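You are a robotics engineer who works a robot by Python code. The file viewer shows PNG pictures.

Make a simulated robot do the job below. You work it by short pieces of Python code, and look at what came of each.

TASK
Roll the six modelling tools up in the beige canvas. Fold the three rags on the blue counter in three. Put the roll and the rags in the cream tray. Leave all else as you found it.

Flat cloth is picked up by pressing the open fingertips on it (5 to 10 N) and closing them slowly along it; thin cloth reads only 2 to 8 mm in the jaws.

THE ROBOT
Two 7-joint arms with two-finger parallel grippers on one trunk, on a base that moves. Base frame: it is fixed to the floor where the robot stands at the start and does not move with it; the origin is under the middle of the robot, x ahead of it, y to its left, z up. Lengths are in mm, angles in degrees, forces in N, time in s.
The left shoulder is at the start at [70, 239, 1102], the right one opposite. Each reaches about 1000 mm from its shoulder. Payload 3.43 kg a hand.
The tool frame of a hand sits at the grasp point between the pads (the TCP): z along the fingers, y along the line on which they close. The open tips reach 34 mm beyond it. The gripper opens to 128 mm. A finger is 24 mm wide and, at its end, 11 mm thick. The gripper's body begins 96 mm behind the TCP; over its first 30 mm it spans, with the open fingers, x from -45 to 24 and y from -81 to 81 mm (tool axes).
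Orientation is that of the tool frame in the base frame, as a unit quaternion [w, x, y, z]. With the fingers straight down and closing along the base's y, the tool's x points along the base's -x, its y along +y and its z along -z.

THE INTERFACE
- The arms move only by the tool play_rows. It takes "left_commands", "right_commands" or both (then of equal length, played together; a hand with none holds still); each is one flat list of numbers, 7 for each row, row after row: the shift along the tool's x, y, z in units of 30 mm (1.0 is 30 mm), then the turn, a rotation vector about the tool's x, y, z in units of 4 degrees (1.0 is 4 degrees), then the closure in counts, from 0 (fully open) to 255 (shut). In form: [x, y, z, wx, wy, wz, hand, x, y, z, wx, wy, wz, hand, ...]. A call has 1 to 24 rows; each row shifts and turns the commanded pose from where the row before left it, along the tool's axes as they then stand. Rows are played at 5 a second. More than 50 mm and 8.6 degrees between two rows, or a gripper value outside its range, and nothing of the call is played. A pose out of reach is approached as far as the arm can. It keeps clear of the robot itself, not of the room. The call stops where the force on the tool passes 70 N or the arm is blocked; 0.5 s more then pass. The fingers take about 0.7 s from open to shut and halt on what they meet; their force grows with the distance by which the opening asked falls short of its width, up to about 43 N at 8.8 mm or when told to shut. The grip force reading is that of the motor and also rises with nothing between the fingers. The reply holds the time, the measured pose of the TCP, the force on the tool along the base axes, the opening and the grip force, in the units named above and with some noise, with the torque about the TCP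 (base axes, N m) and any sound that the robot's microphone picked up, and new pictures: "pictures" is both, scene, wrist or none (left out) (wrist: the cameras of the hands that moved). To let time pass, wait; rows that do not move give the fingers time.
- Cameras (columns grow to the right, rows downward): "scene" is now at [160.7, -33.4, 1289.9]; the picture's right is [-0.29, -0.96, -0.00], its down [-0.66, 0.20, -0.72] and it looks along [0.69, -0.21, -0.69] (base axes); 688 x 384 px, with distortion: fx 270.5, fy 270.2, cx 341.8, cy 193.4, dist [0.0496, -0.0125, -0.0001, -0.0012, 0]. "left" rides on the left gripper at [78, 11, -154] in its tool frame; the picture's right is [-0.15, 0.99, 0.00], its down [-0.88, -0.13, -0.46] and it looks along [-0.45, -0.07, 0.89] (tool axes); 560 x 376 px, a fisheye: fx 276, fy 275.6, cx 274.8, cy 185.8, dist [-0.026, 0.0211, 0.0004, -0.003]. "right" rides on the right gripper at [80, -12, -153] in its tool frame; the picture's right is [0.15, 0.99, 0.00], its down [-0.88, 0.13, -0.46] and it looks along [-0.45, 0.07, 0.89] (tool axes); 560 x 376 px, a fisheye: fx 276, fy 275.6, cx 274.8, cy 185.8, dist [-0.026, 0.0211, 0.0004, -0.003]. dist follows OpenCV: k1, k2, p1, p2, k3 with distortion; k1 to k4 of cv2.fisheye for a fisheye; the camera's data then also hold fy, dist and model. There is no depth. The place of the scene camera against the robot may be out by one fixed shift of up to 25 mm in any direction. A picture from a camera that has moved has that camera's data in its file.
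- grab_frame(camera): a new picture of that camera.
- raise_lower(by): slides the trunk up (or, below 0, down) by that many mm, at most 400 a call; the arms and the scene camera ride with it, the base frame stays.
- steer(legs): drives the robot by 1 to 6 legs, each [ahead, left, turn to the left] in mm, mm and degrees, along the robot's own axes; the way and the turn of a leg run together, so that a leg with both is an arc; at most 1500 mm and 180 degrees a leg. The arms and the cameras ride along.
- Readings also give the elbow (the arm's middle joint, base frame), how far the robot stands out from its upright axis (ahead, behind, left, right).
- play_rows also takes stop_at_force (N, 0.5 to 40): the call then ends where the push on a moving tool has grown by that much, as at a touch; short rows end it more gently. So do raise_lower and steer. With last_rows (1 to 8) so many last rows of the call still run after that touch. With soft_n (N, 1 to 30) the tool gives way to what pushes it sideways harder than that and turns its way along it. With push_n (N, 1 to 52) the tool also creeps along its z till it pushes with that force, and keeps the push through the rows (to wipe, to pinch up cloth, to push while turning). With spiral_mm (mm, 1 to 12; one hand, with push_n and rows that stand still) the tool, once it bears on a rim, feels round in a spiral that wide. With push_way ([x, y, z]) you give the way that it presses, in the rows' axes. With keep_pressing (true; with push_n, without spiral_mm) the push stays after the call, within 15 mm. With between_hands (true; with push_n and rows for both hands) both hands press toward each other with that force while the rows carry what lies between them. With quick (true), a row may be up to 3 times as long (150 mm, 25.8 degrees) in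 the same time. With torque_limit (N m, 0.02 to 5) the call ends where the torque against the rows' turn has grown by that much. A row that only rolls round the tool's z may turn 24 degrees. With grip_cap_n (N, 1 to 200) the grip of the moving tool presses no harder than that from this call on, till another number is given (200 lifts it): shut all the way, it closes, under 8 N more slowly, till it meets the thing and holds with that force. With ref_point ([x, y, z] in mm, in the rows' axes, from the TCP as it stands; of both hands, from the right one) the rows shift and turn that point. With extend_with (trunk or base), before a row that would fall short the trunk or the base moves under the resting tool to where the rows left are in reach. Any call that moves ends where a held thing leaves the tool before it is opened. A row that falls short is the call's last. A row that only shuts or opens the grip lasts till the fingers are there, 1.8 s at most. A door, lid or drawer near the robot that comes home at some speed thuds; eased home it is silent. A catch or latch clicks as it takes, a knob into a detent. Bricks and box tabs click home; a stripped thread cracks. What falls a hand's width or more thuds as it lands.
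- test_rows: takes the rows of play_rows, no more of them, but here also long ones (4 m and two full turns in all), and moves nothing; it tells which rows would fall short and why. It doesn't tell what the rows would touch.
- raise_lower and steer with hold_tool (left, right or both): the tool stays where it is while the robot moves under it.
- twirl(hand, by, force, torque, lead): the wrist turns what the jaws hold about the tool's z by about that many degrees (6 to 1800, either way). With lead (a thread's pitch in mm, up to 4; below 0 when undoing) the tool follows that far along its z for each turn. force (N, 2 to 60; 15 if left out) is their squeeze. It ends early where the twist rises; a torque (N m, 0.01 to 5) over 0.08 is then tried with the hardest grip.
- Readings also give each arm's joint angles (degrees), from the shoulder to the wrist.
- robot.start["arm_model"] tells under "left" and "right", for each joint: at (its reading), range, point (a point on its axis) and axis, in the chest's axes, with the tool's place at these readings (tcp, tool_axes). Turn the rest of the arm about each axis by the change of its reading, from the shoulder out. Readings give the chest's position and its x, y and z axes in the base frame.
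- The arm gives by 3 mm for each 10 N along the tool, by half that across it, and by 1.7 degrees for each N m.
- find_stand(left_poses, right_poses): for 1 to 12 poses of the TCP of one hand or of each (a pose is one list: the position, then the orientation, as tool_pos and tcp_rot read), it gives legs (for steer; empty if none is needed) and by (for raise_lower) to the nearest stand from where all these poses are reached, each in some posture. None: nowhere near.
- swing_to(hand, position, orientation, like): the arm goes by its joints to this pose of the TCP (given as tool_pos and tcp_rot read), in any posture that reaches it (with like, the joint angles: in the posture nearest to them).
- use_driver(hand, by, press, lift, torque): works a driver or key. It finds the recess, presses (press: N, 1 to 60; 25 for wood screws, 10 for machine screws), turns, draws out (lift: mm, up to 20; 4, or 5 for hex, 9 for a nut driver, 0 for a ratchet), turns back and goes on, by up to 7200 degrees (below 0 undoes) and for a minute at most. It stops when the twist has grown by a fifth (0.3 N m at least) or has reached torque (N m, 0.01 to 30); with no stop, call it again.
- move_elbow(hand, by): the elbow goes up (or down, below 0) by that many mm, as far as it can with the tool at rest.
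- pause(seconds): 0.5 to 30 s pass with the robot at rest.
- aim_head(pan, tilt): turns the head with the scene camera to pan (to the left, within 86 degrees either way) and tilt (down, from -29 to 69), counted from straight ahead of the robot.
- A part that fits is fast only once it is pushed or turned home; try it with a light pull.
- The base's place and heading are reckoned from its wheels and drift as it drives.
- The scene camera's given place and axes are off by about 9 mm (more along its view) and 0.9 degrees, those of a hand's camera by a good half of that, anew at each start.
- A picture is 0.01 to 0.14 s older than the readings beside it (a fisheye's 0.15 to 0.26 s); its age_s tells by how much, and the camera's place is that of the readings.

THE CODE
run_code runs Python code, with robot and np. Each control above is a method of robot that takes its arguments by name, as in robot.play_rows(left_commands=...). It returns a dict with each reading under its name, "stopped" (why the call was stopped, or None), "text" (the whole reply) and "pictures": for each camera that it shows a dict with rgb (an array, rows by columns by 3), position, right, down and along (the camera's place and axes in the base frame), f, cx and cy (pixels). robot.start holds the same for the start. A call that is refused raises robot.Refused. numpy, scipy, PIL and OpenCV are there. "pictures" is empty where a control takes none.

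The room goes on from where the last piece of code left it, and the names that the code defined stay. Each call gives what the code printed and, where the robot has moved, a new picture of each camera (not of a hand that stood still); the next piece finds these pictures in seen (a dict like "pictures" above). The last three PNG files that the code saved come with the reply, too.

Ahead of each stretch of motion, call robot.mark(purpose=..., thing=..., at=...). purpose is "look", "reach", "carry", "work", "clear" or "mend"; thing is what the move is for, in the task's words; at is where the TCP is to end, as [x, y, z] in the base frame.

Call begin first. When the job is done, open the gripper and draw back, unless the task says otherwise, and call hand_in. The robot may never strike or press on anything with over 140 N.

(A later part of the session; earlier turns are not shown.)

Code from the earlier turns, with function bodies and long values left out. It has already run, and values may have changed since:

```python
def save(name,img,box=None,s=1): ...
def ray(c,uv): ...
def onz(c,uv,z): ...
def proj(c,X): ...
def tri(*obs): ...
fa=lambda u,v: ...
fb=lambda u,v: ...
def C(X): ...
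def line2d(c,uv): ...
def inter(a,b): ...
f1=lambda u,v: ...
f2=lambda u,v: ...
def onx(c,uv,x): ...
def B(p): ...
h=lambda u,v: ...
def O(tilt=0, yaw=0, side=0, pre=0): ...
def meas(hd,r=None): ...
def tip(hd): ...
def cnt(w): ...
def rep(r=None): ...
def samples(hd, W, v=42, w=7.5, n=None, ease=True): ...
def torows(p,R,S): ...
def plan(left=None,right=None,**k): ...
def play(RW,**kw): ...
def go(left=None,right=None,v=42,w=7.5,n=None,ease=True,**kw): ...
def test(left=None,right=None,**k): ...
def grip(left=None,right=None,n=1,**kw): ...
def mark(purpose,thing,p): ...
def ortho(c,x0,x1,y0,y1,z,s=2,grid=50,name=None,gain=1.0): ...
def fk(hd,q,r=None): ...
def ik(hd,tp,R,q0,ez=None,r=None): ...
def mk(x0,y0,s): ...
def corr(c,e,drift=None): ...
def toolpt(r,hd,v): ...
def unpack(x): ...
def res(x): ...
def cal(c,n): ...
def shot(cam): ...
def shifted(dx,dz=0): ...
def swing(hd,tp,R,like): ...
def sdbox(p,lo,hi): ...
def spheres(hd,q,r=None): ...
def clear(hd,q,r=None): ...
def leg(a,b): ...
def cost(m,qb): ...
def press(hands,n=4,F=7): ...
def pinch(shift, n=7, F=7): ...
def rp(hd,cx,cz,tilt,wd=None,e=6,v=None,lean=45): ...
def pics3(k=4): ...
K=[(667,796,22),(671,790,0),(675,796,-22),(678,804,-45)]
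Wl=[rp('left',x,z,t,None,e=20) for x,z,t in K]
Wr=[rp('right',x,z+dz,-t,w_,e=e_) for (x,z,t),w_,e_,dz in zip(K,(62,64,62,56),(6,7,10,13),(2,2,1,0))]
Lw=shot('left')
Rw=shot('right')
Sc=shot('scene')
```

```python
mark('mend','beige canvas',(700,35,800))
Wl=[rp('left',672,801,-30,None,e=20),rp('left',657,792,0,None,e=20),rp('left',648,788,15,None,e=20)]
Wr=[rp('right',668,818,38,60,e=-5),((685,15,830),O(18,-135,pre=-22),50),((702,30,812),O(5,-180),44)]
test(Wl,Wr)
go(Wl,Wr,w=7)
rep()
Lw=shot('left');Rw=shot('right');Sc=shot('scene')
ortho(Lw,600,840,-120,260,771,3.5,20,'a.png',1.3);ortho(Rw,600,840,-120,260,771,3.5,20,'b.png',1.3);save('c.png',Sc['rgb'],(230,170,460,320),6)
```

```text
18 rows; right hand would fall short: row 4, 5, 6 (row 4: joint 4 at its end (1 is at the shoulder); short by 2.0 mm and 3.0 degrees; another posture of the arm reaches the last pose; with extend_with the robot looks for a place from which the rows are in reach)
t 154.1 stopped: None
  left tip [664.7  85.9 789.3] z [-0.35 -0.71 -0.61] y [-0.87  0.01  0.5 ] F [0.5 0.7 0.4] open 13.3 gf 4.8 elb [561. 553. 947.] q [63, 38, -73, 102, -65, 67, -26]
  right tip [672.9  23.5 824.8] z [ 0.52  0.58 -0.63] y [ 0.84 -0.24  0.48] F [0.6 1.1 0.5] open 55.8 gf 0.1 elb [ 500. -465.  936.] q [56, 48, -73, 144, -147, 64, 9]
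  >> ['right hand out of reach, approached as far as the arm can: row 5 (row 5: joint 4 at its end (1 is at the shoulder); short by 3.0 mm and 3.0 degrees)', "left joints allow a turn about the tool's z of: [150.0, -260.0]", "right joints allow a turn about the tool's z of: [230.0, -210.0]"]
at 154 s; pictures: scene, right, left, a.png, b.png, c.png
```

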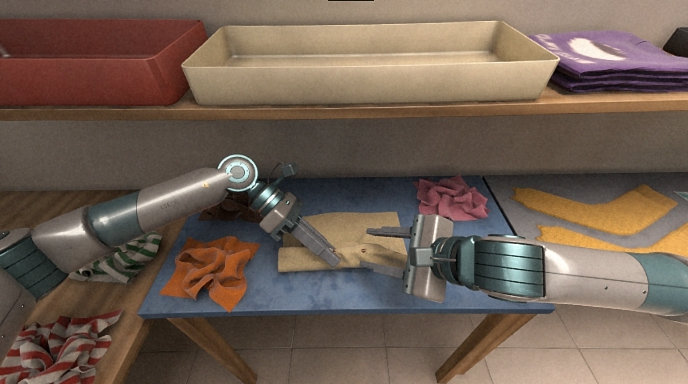

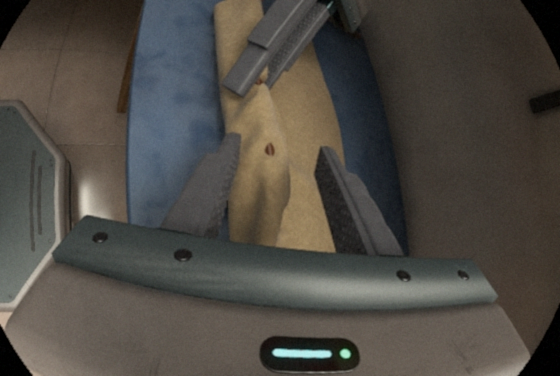

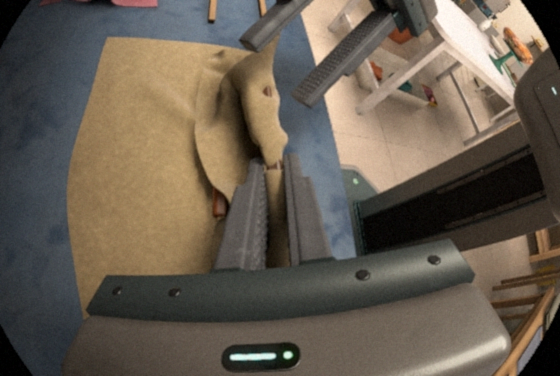

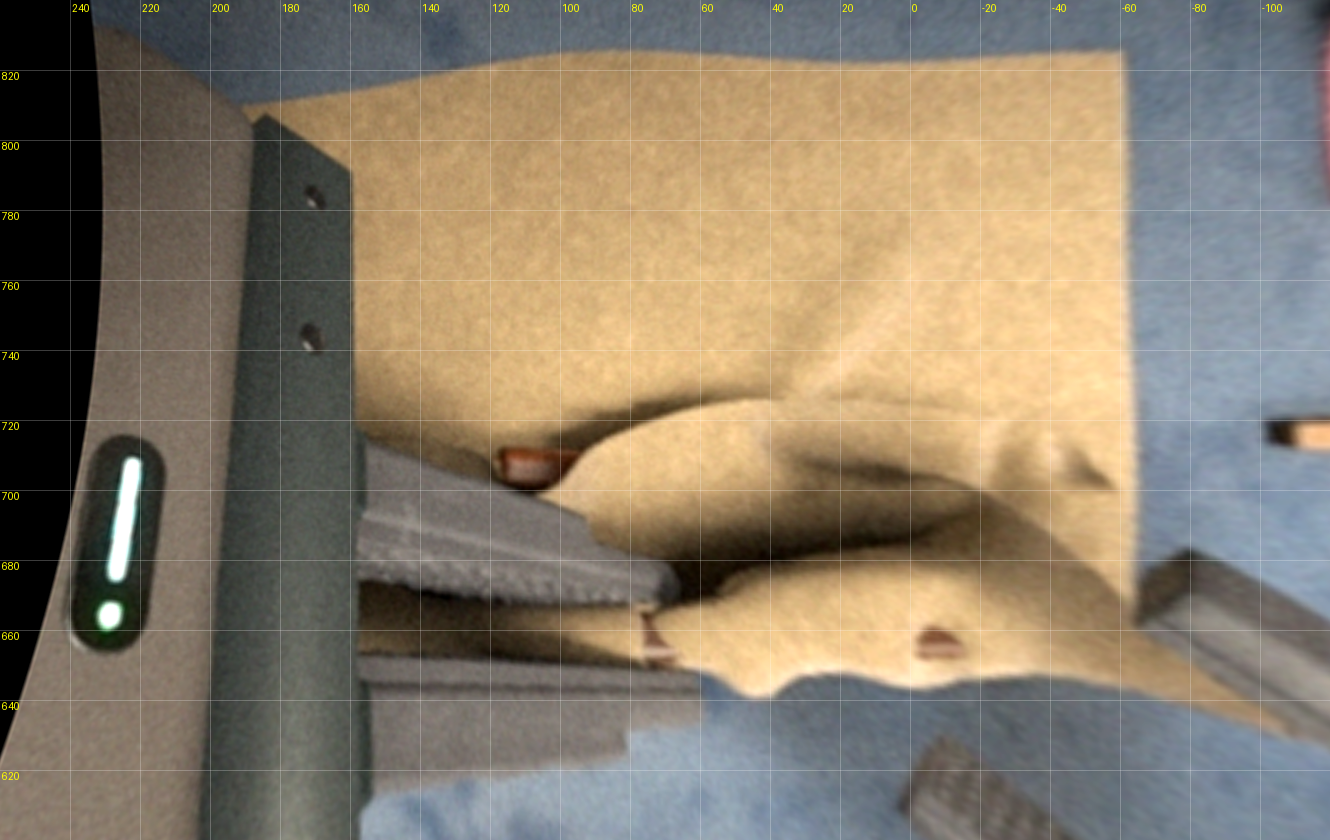

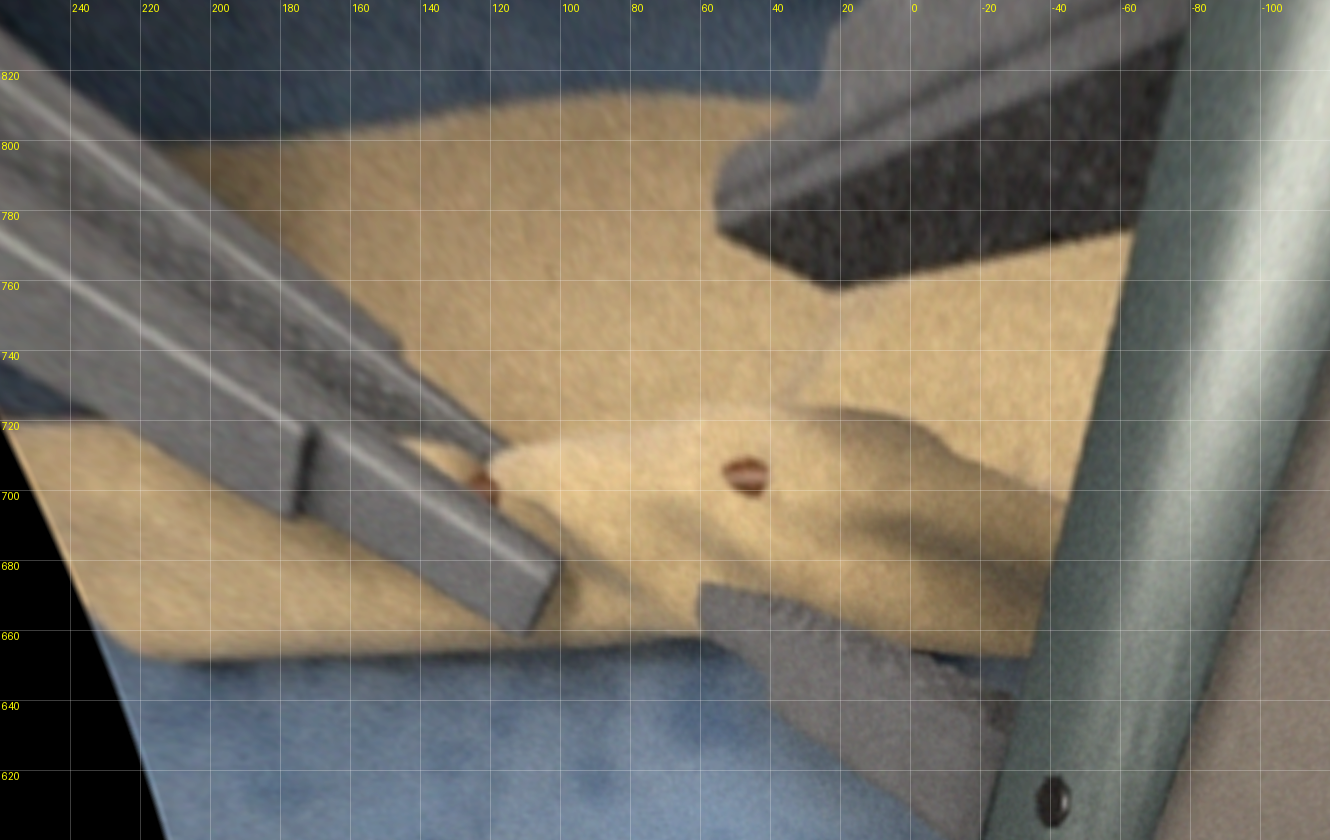

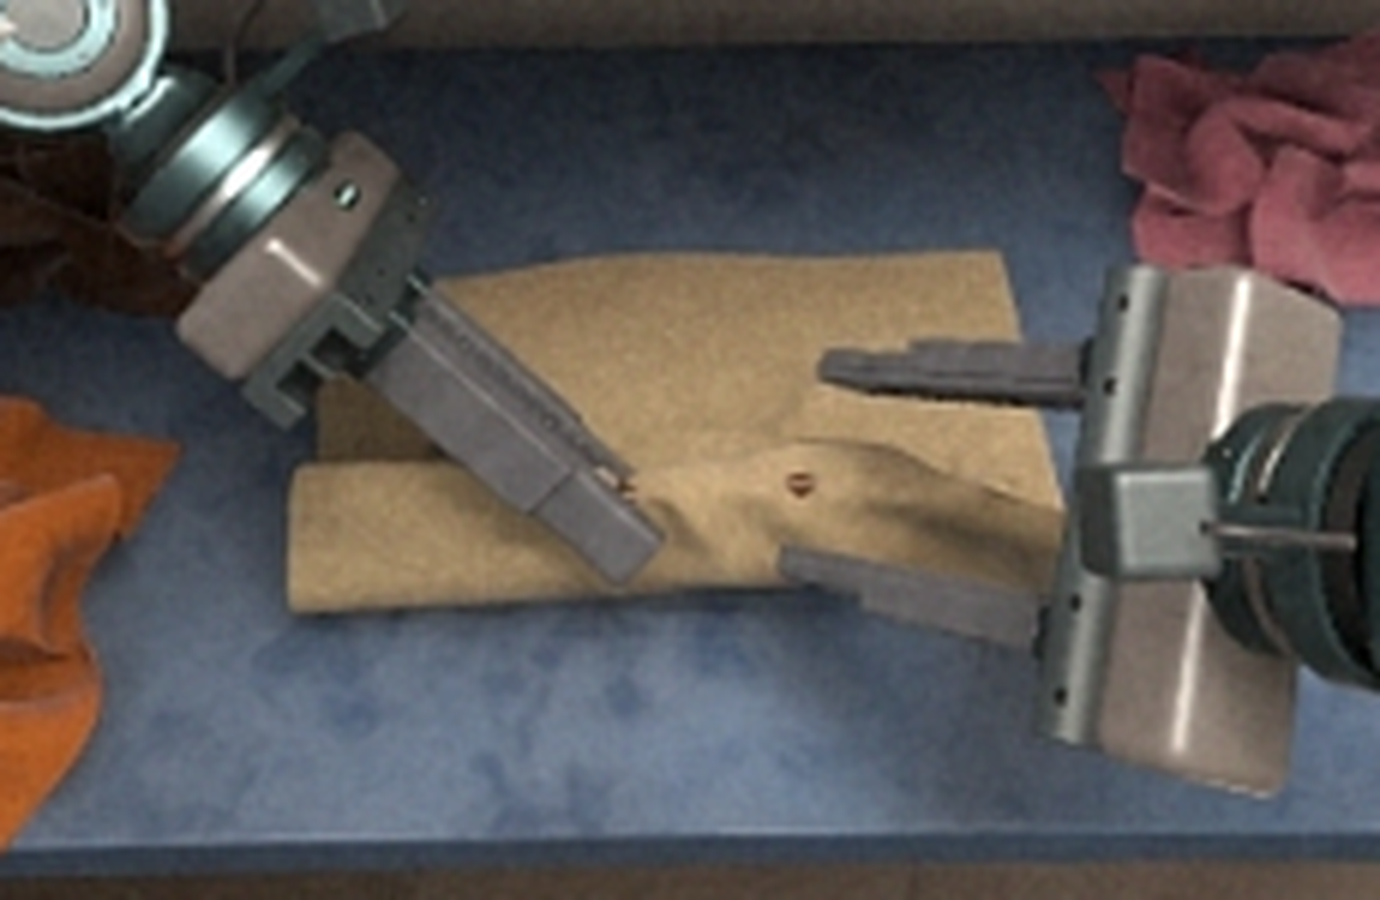

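```python
def test(left=None,right=None,**k):
    RW=plan(left,right,**k); N=len(next(iter(RW.values())))
    t=robot.test_rows(**{hd+'_commands':[float(x) for x in rw[:24].ravel()] for hd,rw in RW.items()})
    ok='every row is in reach' in t['text']
    if not ok: print(N,'rows;',t['text'][:500])
    return ok
def tgo(left=None,right=None,v=42,w=7.5,n=None,**kw):
    assert test(left,right,v=v,w=w,n=n),'not in reach'
    return go(left,right,v=v,w=w,n=n,**kw)
mark('mend','beige canvas',(702,30,810))
Wl=[rp('left',660,793,-10,None,e=20),rp('left',650,788,10,None,e=20)]
Wr=[((688,22,832),O(14,-125,pre=-25),50),((704,30,812),O(5,-180),44)]
tgo(Wl,Wr,w=7)
rep()
Lw=shot('left');Rw=shot('right');Sc=shot('scene')
ortho(Lw,600,840,-120,260,771,3.5,20,'a.png',1.3);ortho(Rw,600,840,-120,260,771,3.5,20,'b.png',1.3);save('c.png',Sc['rgb'],(230,170,460,320),6)
```

```text
t 157.6 stopped: None
  left tip [652.8  85.8 777.3] z [ 0.13 -0.71 -0.69] y [-0.98  0.   -0.18] F [-0.2  1.5  9. ] open 13.3 gf 4.5 elb [519. 601. 947.] q [60, 46, -77, 128, -111, 49, -16]
  right tip [703.6  30.3 812. ] z [ 0.09 -0.   -1.  ] y [-0. -1.  0.] F [-0.2  0.2  0.1] open 45.6 gf 0.0 elb [ 642. -304. 1040.] q [80, 23, -81, 114, -101, 98, 89]
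  >> ["left joints allow a turn about the tool's z of: [220.0, -200.0]", "right joints allow a turn about the tool's z of: [80.0, -260.0]"]
at 158 s; pictures: scene, right, left, a.png, b.png, c.png
```

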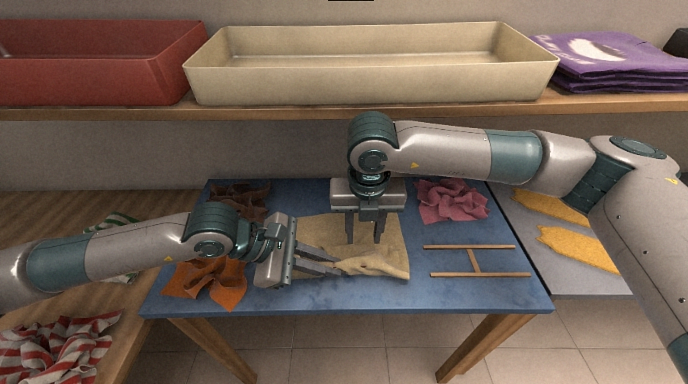

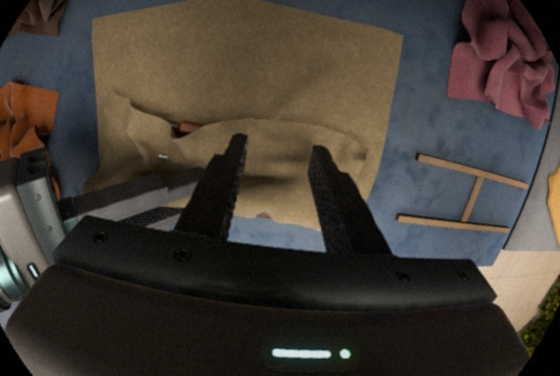

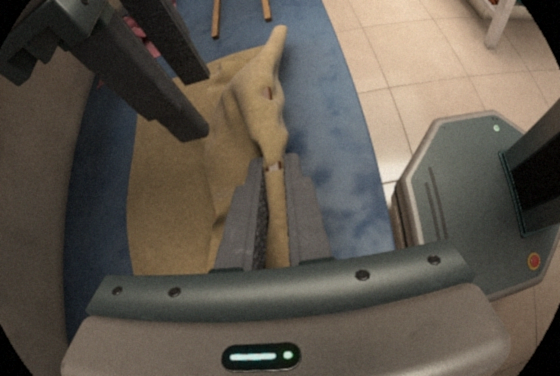

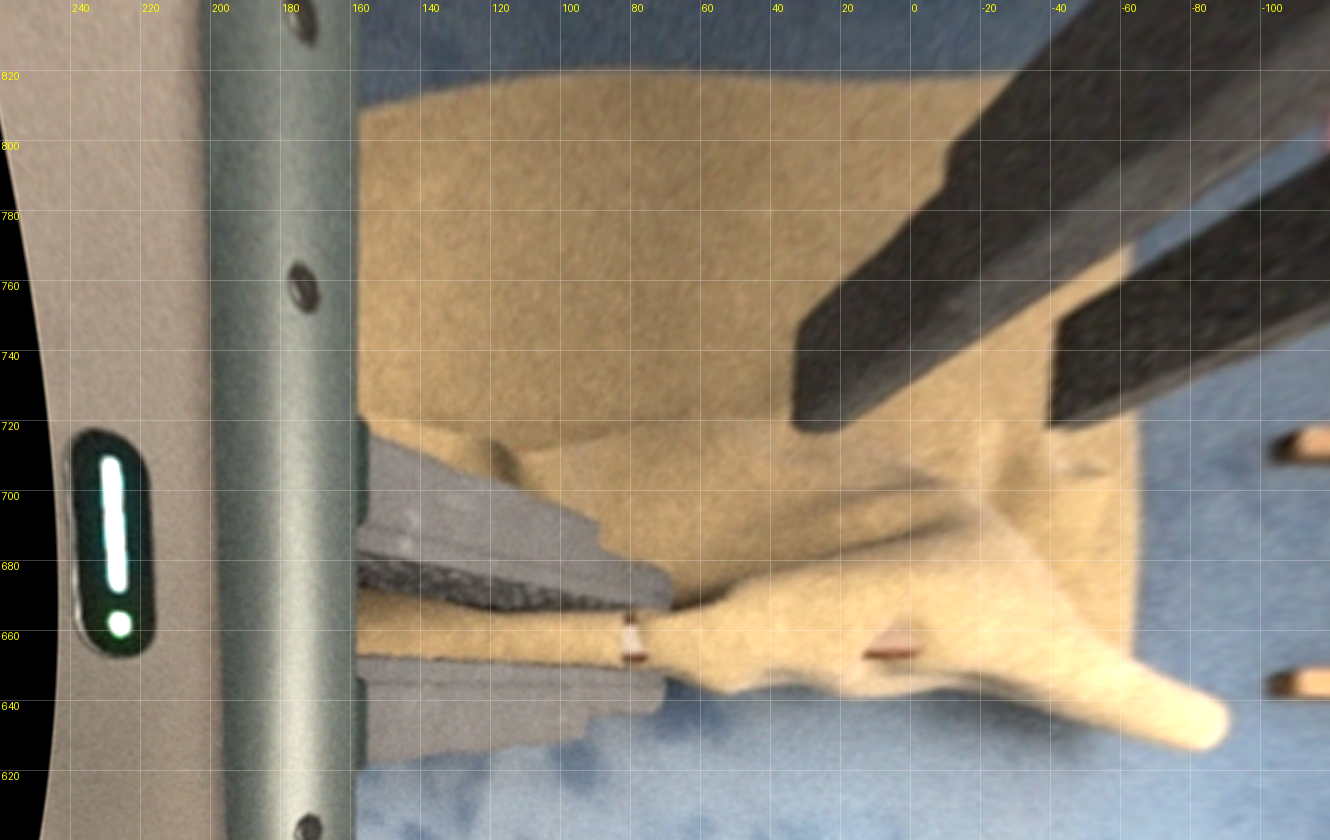

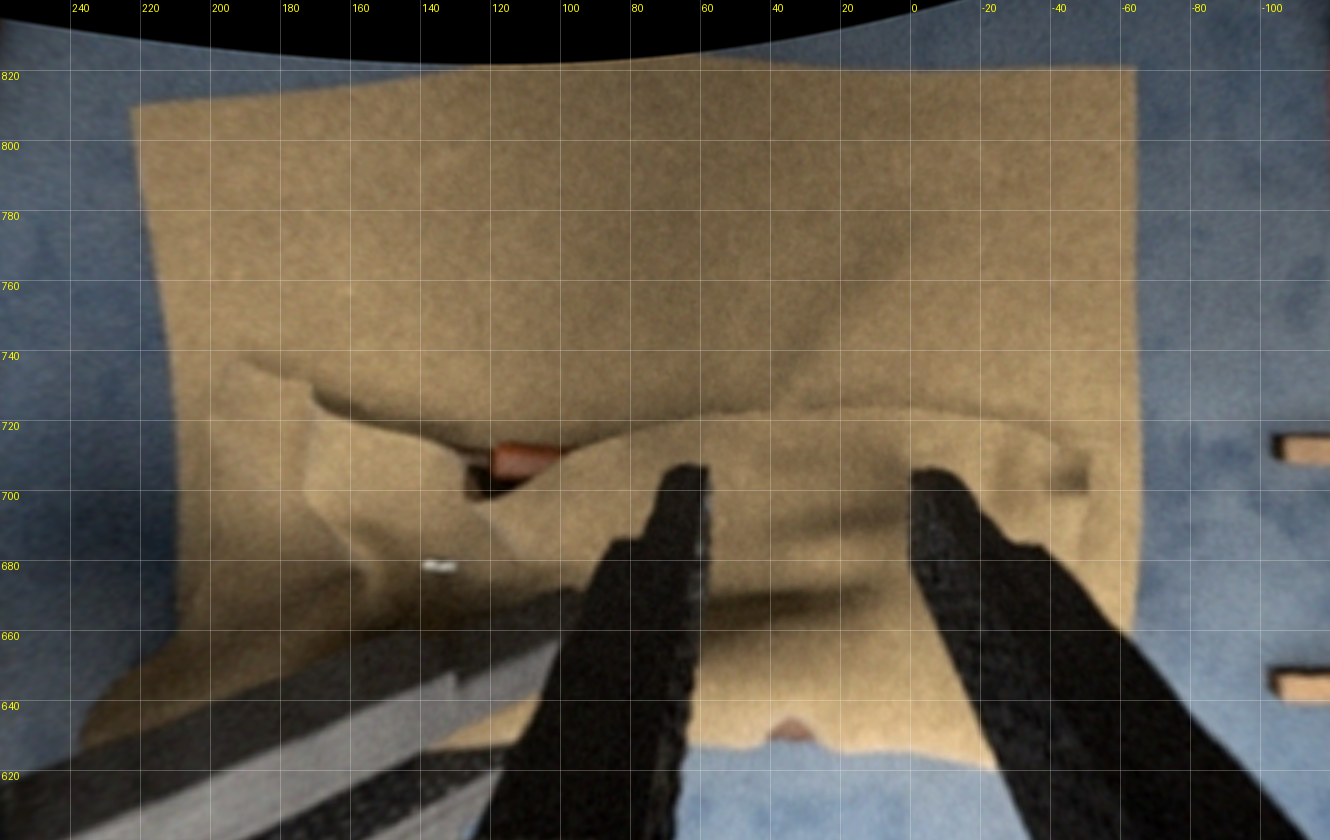

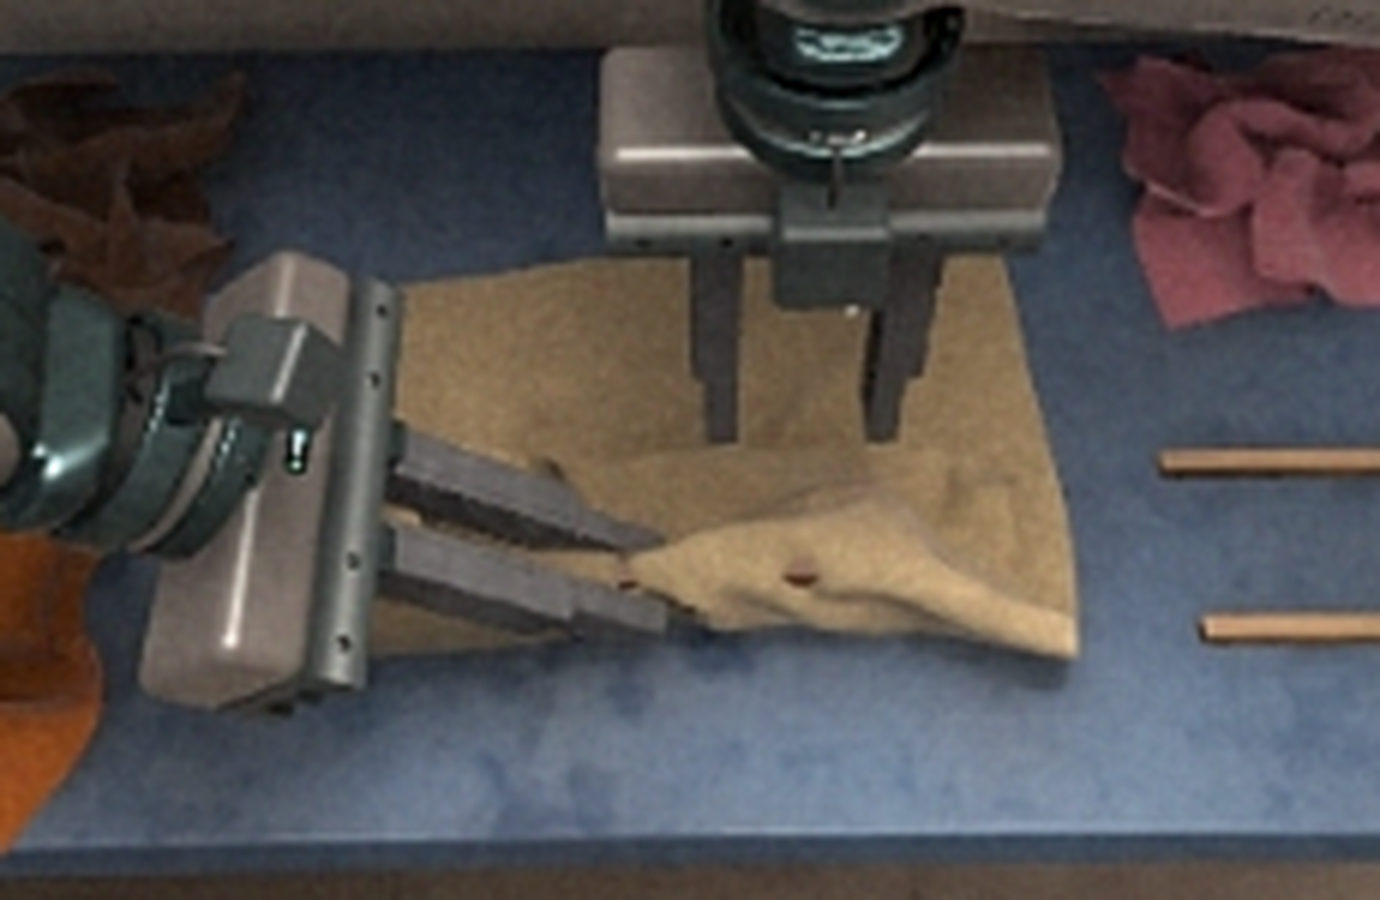

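```python
mark('mend','beige canvas',(707,50,775))
go(left=[rp('left',650,791,10,27,e=20,v=2)],n=3,ease=False)
tgo(left=[rp('left',648,797,8,30,e=-15),((640,230,850),O(3,100,pre=-25),40)],right=[((707,45,798),O(4,-180),40),((708,50,780),O(4,-180),40,8)],v=30)
go(right=[((708,50,762),)],v=3,ease=False,stop_at_force=3); rep()
Rw=shot('right');Sc=shot('scene')
ortho(Rw,600,840,-120,260,771,3.5,20,'b.png',1.3);save('c.png',Sc['rgb'],(230,170,460,320),6)
```

```text
STOP stopped in row 5 (right hand): the force on the tool changed by as much as was asked; the commanded pose now lies on the row's line, as far along as the tool got
t 163.9 stopped: stopped in row 5 (right hand): the force on the tool changed by as much as was asked; the commanded pose now lies on the row's line, as far along as the tool got
  left tip [640.7 229.5 847.1] z [ 0.11 -0.41 -0.9 ] y [-0.98 -0.17 -0.04] F [-1.3  1.2  0.7] open 39.0 gf 0.1 elb [ 493.  656. 1047.] q [76, 57, -74, 134, -94, 73, -5]
  right tip [707.9  51.1 773.7] z [ 0.07 -0.   -1.  ] y [-0. -1.  0.] F [-0.6  0.6  1.5] open 38.6 gf 0.4 elb [ 644. -284. 1016.] q [78, 20, -84, 110, -105, 96, 88]
  >> ["right joints allow a turn about the tool's z of: [90.0, -260.0]", "stopped in row 5 (right hand): the force on the tool changed by as much as was asked; the commanded pose now lies on the row's line, as far along as the tool got"]
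at 164 s; pictures: scene, right, left, b.png, c.png
```

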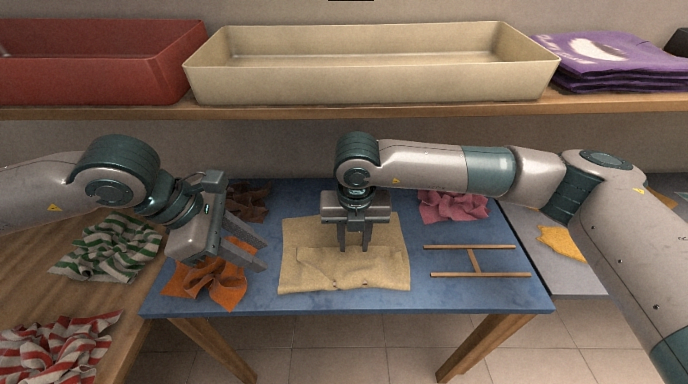

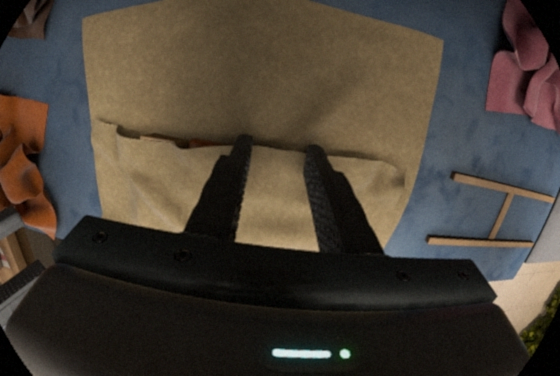

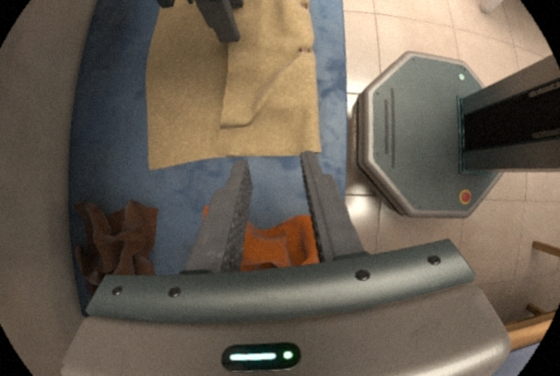

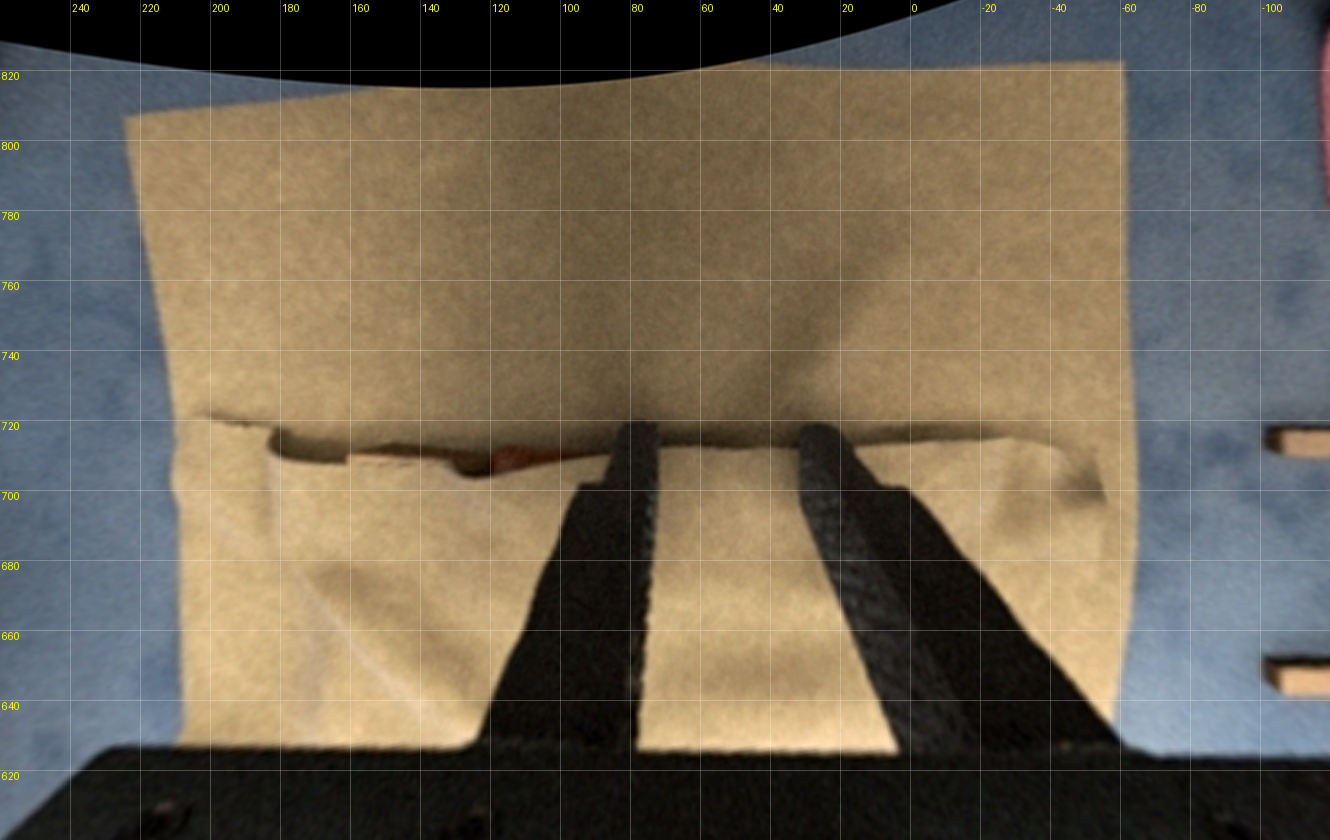

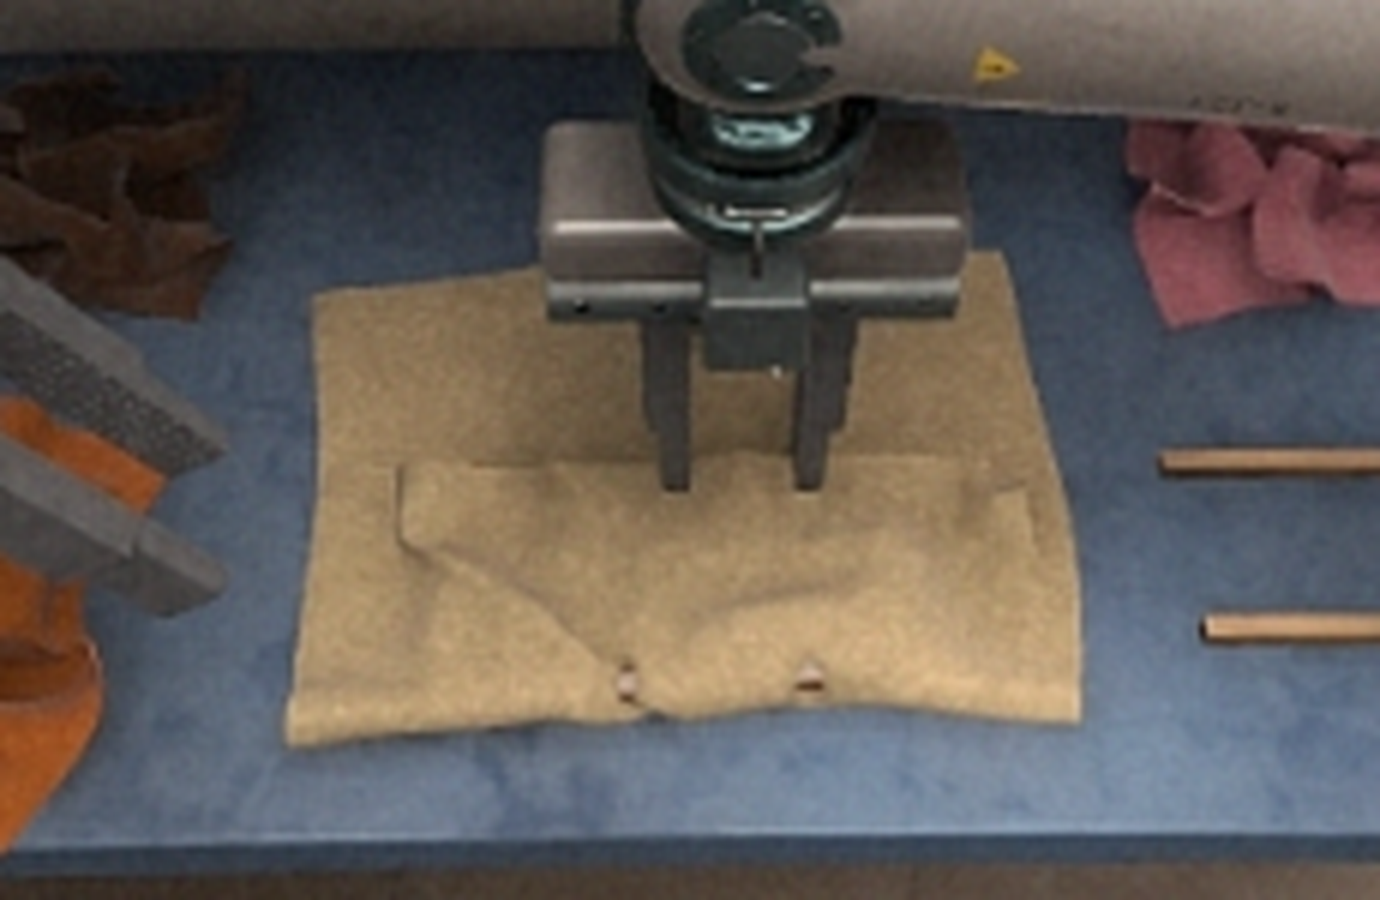

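```python
mark('mend','beige canvas',(620,60,860))
press(['right'],n=2,F=4)
pinch({'right':(0,0,0)},F=4); rep()
tgo(right=[((703,53,797),O(3,-180)),((675,57,835),O(1,-180)),((625,60,862),O(-3,-180))],v=20)
rep()
Lw=shot('left');Rw=shot('right');Sc=shot('scene')
save('a.png',Lw['rgb'],(120,0,400,190),5);ortho(Rw,560,840,-120,260,768,3.5,20,'b.png',1.3);save('c.png',Sc['rgb'],(230,170,460,340),5)
```

```text
t 167.2 stopped: None
  left tip [640.5 229.5 847.3] z [ 0.11 -0.41 -0.9 ] y [-0.98 -0.17 -0.04] F [-1.4  1.1  0.2] open 39.0 gf 0.1 elb [ 493.  656. 1047.] q [76, 57, -74, 134, -94, 73, -5]
  right tip [708.1  51.1 773.3] z [ 0.07  0.   -1.  ] y [-0. -1. -0.] F [-0.6  0.6  4.4] open 7.0 gf 43.1 elb [ 643. -284. 1016.] q [77, 20, -83, 110, -105, 96, 88]
  >> ["right joints allow a turn about the tool's z of: [90.0, -260.0]"]
t 169.3 stopped: None
  left tip [640.7 229.6 847.2] z [ 0.11 -0.41 -0.9 ] y [-0.98 -0.17 -0.04] F [-0.3  1.3  1. ] open 39.0 gf 0.0 elb [ 493.  656. 1047.] q [76, 57, -74, 134, -94, 73, -5]
  right tip [625.7  59.3 861. ] z [-0.05 -0.   -1.  ] y [-0. -1.  0.] F [ 0.4  0.2 -0.4] open 7.0 gf 43.2 elb [ 655. -275. 1078.] q [86, 19, -80, 118, -87, 99, 100]
  >> ["right joints allow a turn about the tool's z of: [70.0, -270.0]"]
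at 169 s; pictures: scene, right, a.png, b.png, c.png
```

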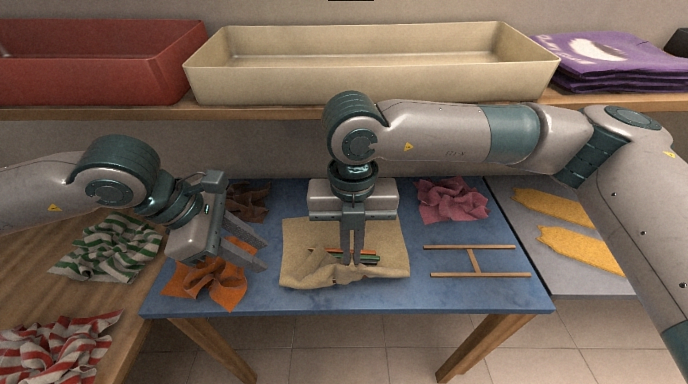

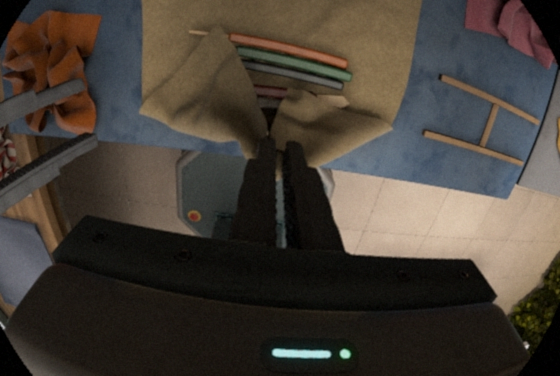

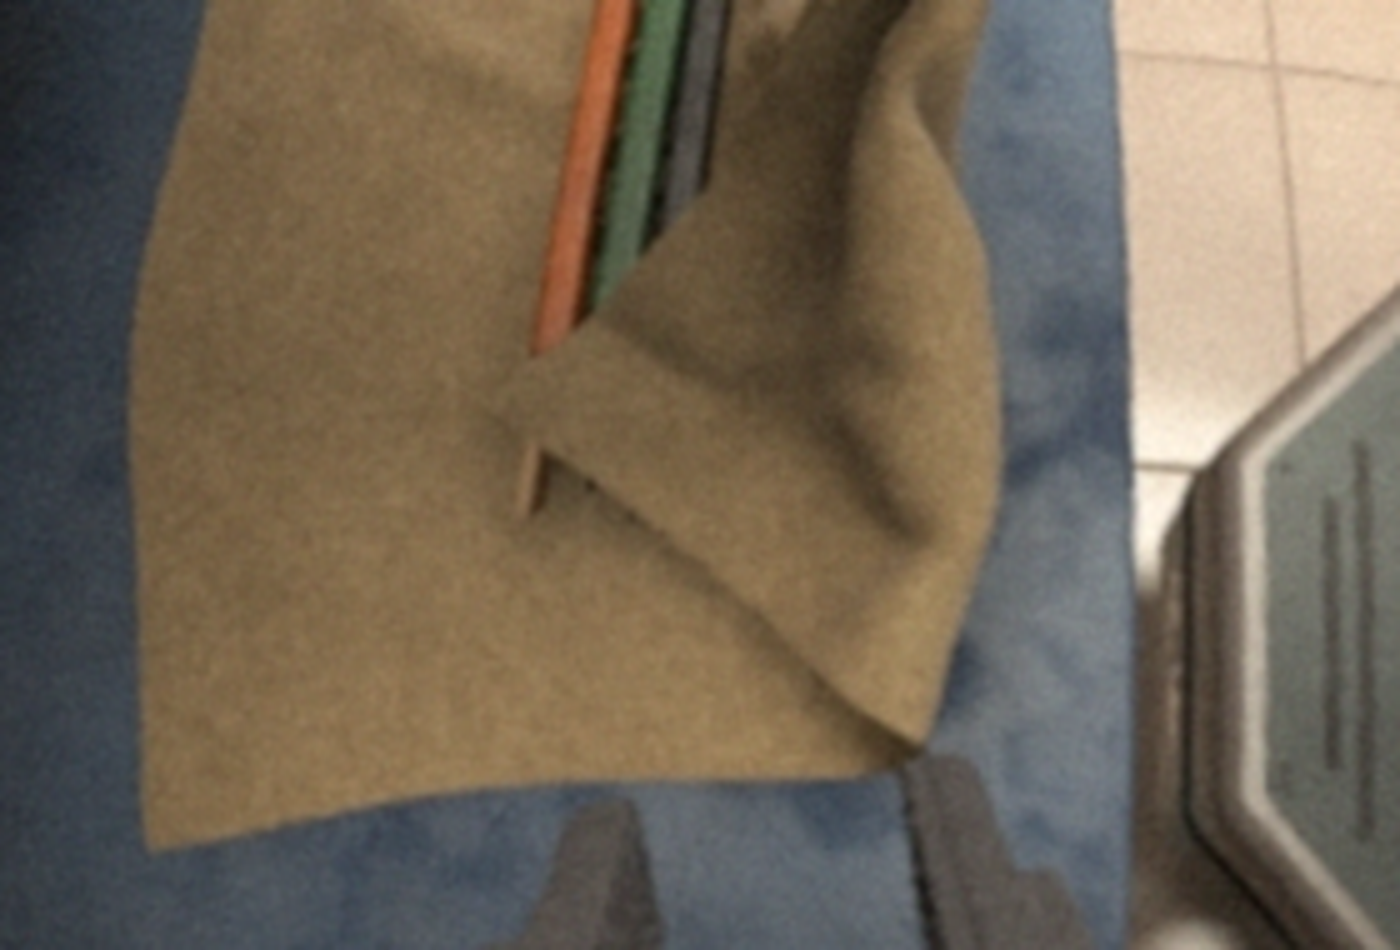

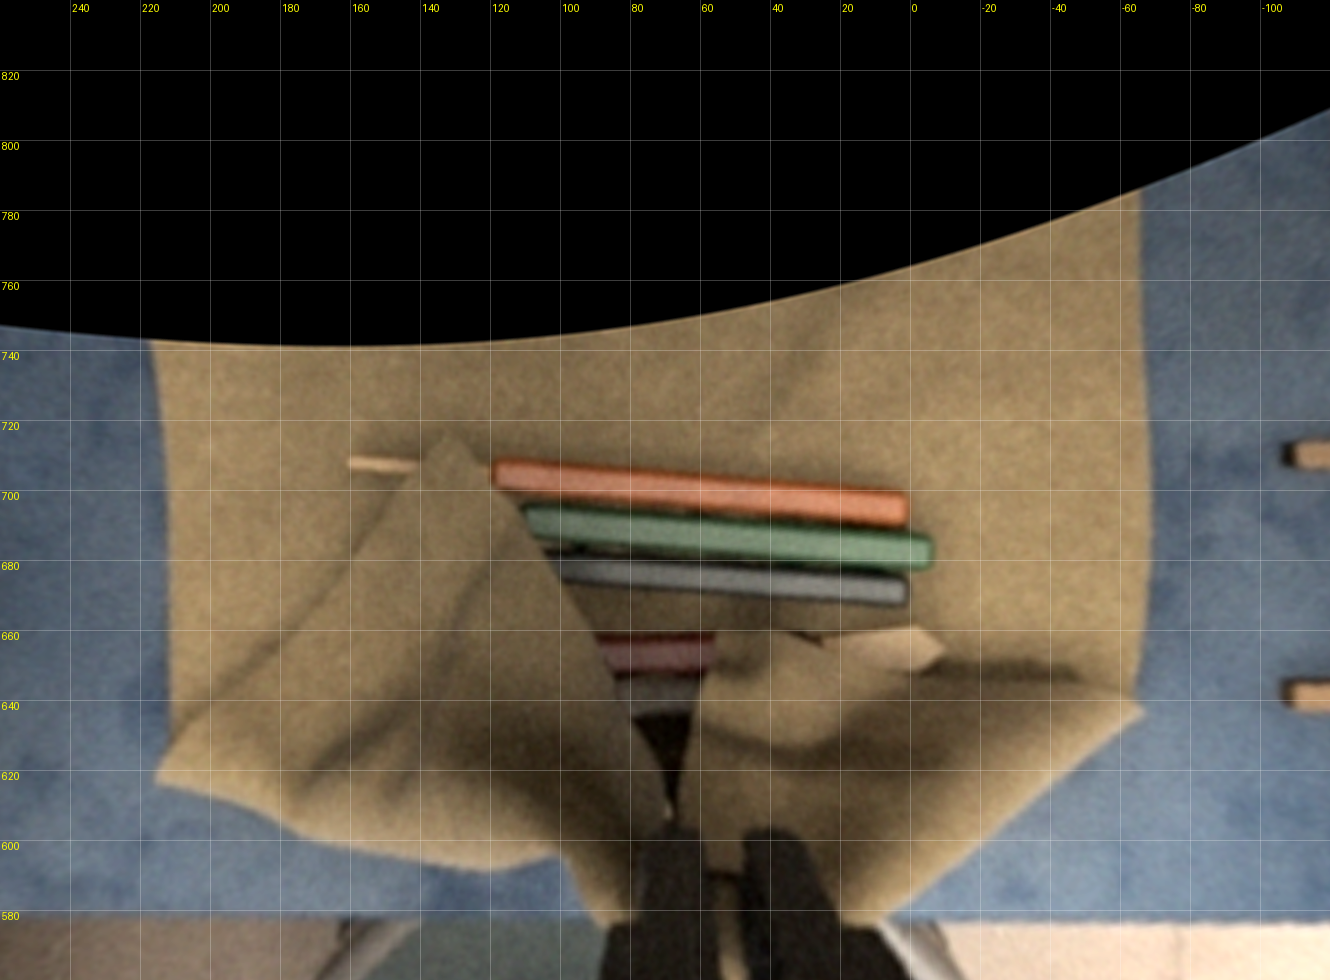

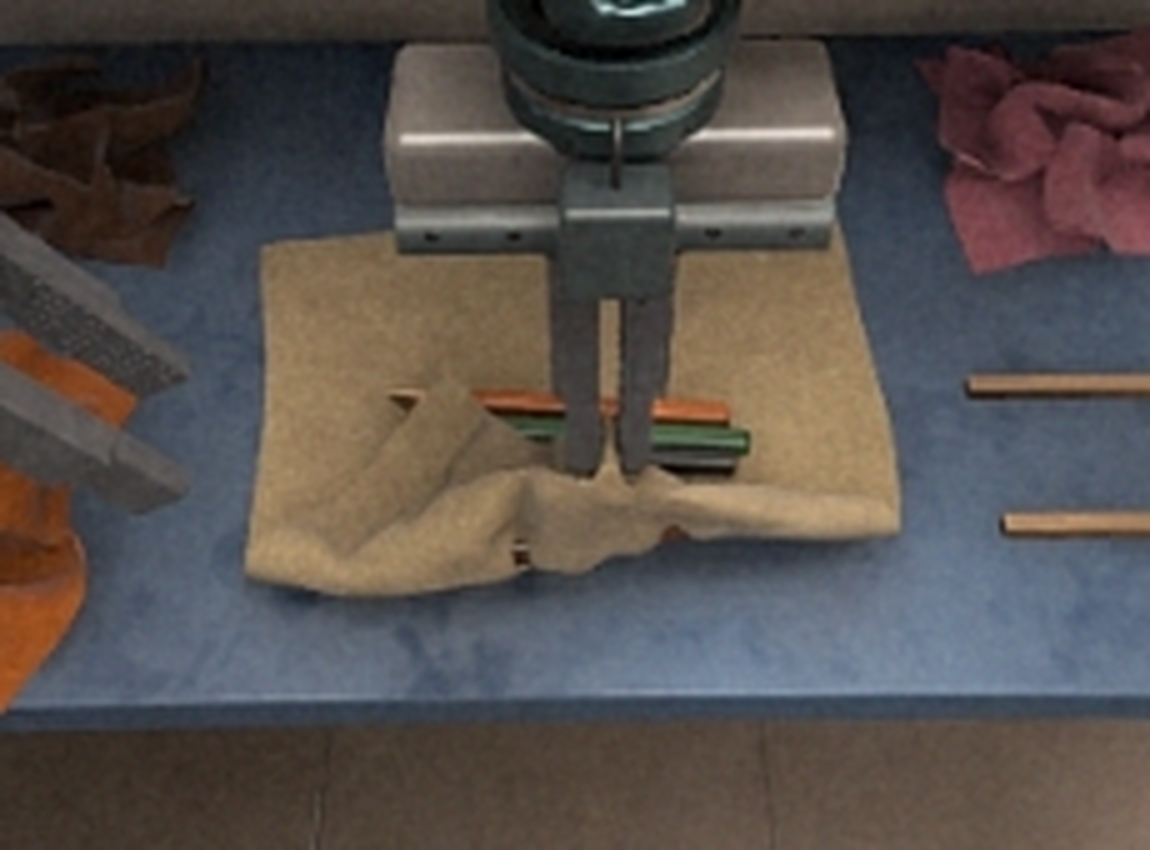

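```python
mark('mend','beige canvas',(795,85,771))
RL=O(0,115,pre=-45)
tgo(left=[((740,150,825),O(0,110,pre=-42),26),((795,84,790),RL,20),((795,84,775),RL,20,8)],v=36)
go(left=[((795,84,762),)],v=2.5,ease=False,stop_at_force=4); rep()
Sc=shot('scene');save('c.png',Sc['rgb'],(230,170,460,340),5)
```

```text
STOP stopped in row 5 (left hand): the force on the tool changed by as much as was asked; the commanded pose now lies on the row's line, as far along as the tool got
t 173.8 stopped: stopped in row 5 (left hand): the force on the tool changed by as much as was asked; the commanded pose now lies on the row's line, as far along as the tool got
  left tip [795.1  84.6 769.7] z [ 0.3  -0.64 -0.71] y [-0.91 -0.42  0.  ] F [0.3 1.9 1.4] open 17.9 gf 0.2 elb [555. 558. 944.] q [62, 39, -74, 111, -114, 50, 4]
  right tip [625.7  58.9 860.8] z [-0.05 -0.   -1.  ] y [-0. -1.  0.] F [ 0.2  0.6 -0.6] open 7.0 gf 43.2 elb [ 655. -275. 1078.] q [86, 19, -80, 118, -87, 99, 99]
  >> ["left joints allow a turn about the tool's z of: [250.0, -210.0]", "stopped in row 5 (left hand): the force on the tool changed by as much as was asked; the commanded pose now lies on the row's line, as far along as the tool got"]
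at 174 s; pictures: scene, left, c.png
```

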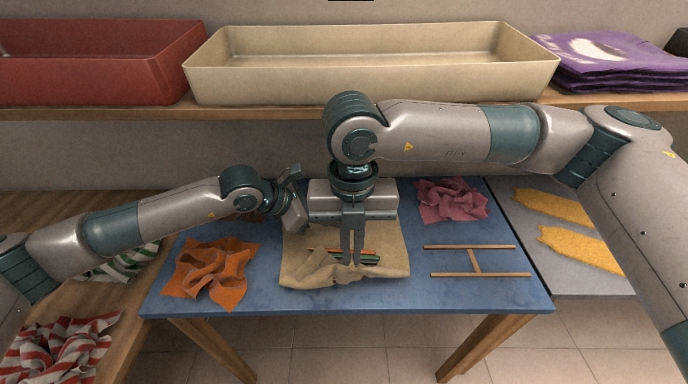

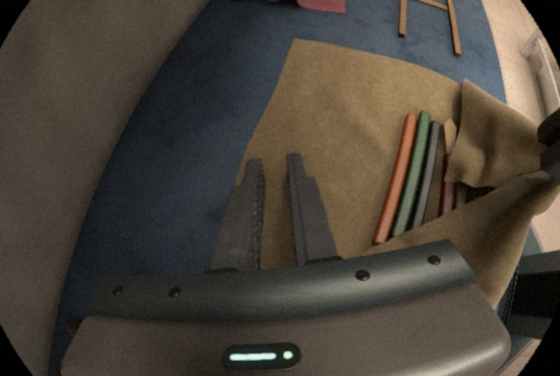

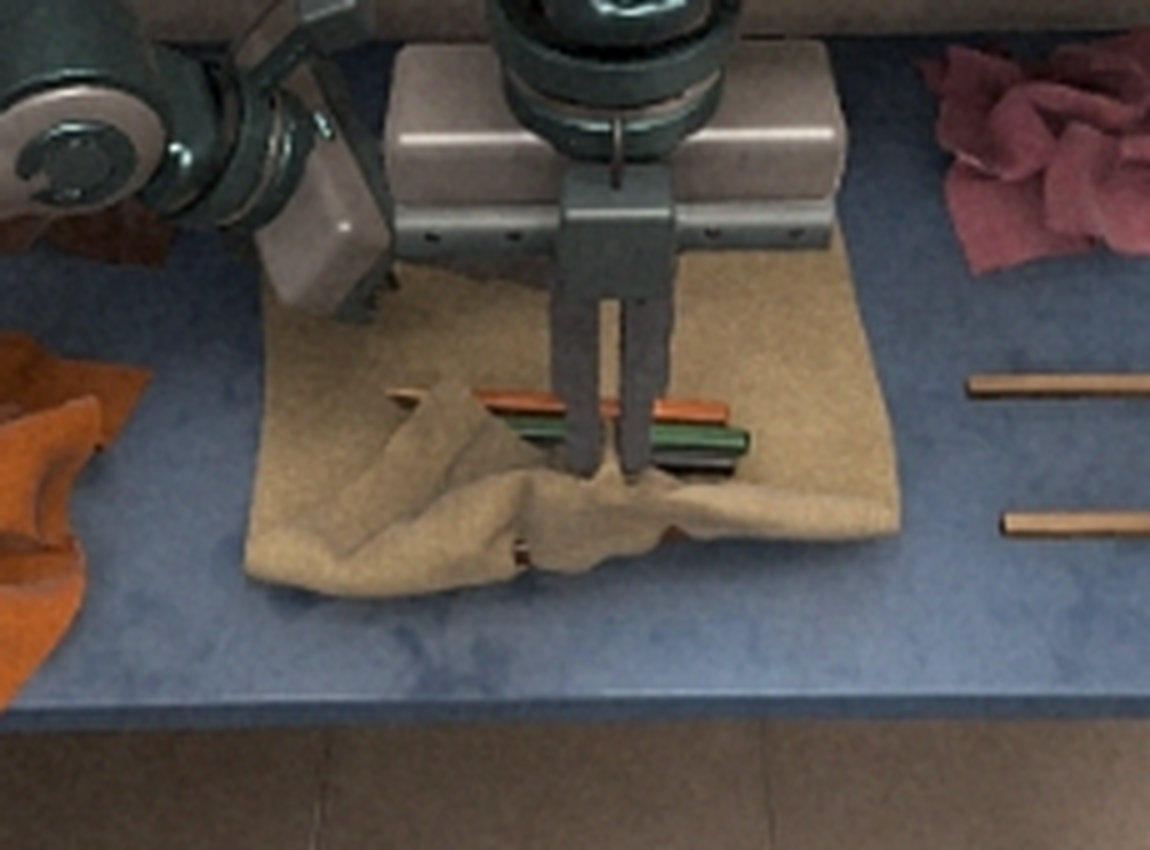

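```python
mark('mend','beige canvas',(900,84,768))
tgo(left=[((800,84,768.5),RL,None,5),((900,84,768.5),RL,None,10)],right=[((618,62,852),O(-2,-180),None,5),((605,66,820),O(0,-180),None,10),((592,70,772),O(2,-180),None,10)])
rep()
Lw=shot('left');Rw=shot('right');Sc=shot('scene')
ortho(Lw,560,960,-120,260,768,3,20,'a.png',1.3);ortho(Rw,560,840,-120,260,768,3.5,20,'b.png',1.3);save('c.png',Sc['rgb'],(230,170,460,340),5)
```

```text
t 177.1 stopped: None
  left tip [899.   84.  769.6] z [ 0.3  -0.64 -0.71] y [-0.91 -0.42  0.  ] F [-3.2  2.6  3.7] open 20.3 gf 0.4 elb [592. 510. 954.] q [66, 31, -72, 89, -100, 50, -15]
  right tip [592.1  70.  772.1] z [ 0.04 -0.   -1.  ] y [-0. -1.  0.] F [2.4 0.3 0.3] open 7.0 gf 43.0 elb [ 651. -260. 1019.] q [78, 17, -88, 126, -102, 96, 108]
  >> ["left joints allow a turn about the tool's z of: [150.0, -190.0]", "right joints allow a turn about the tool's z of: [70.0, -280.0]"]
at 177 s; pictures: scene, right, left, a.png, b.png, c.png
```

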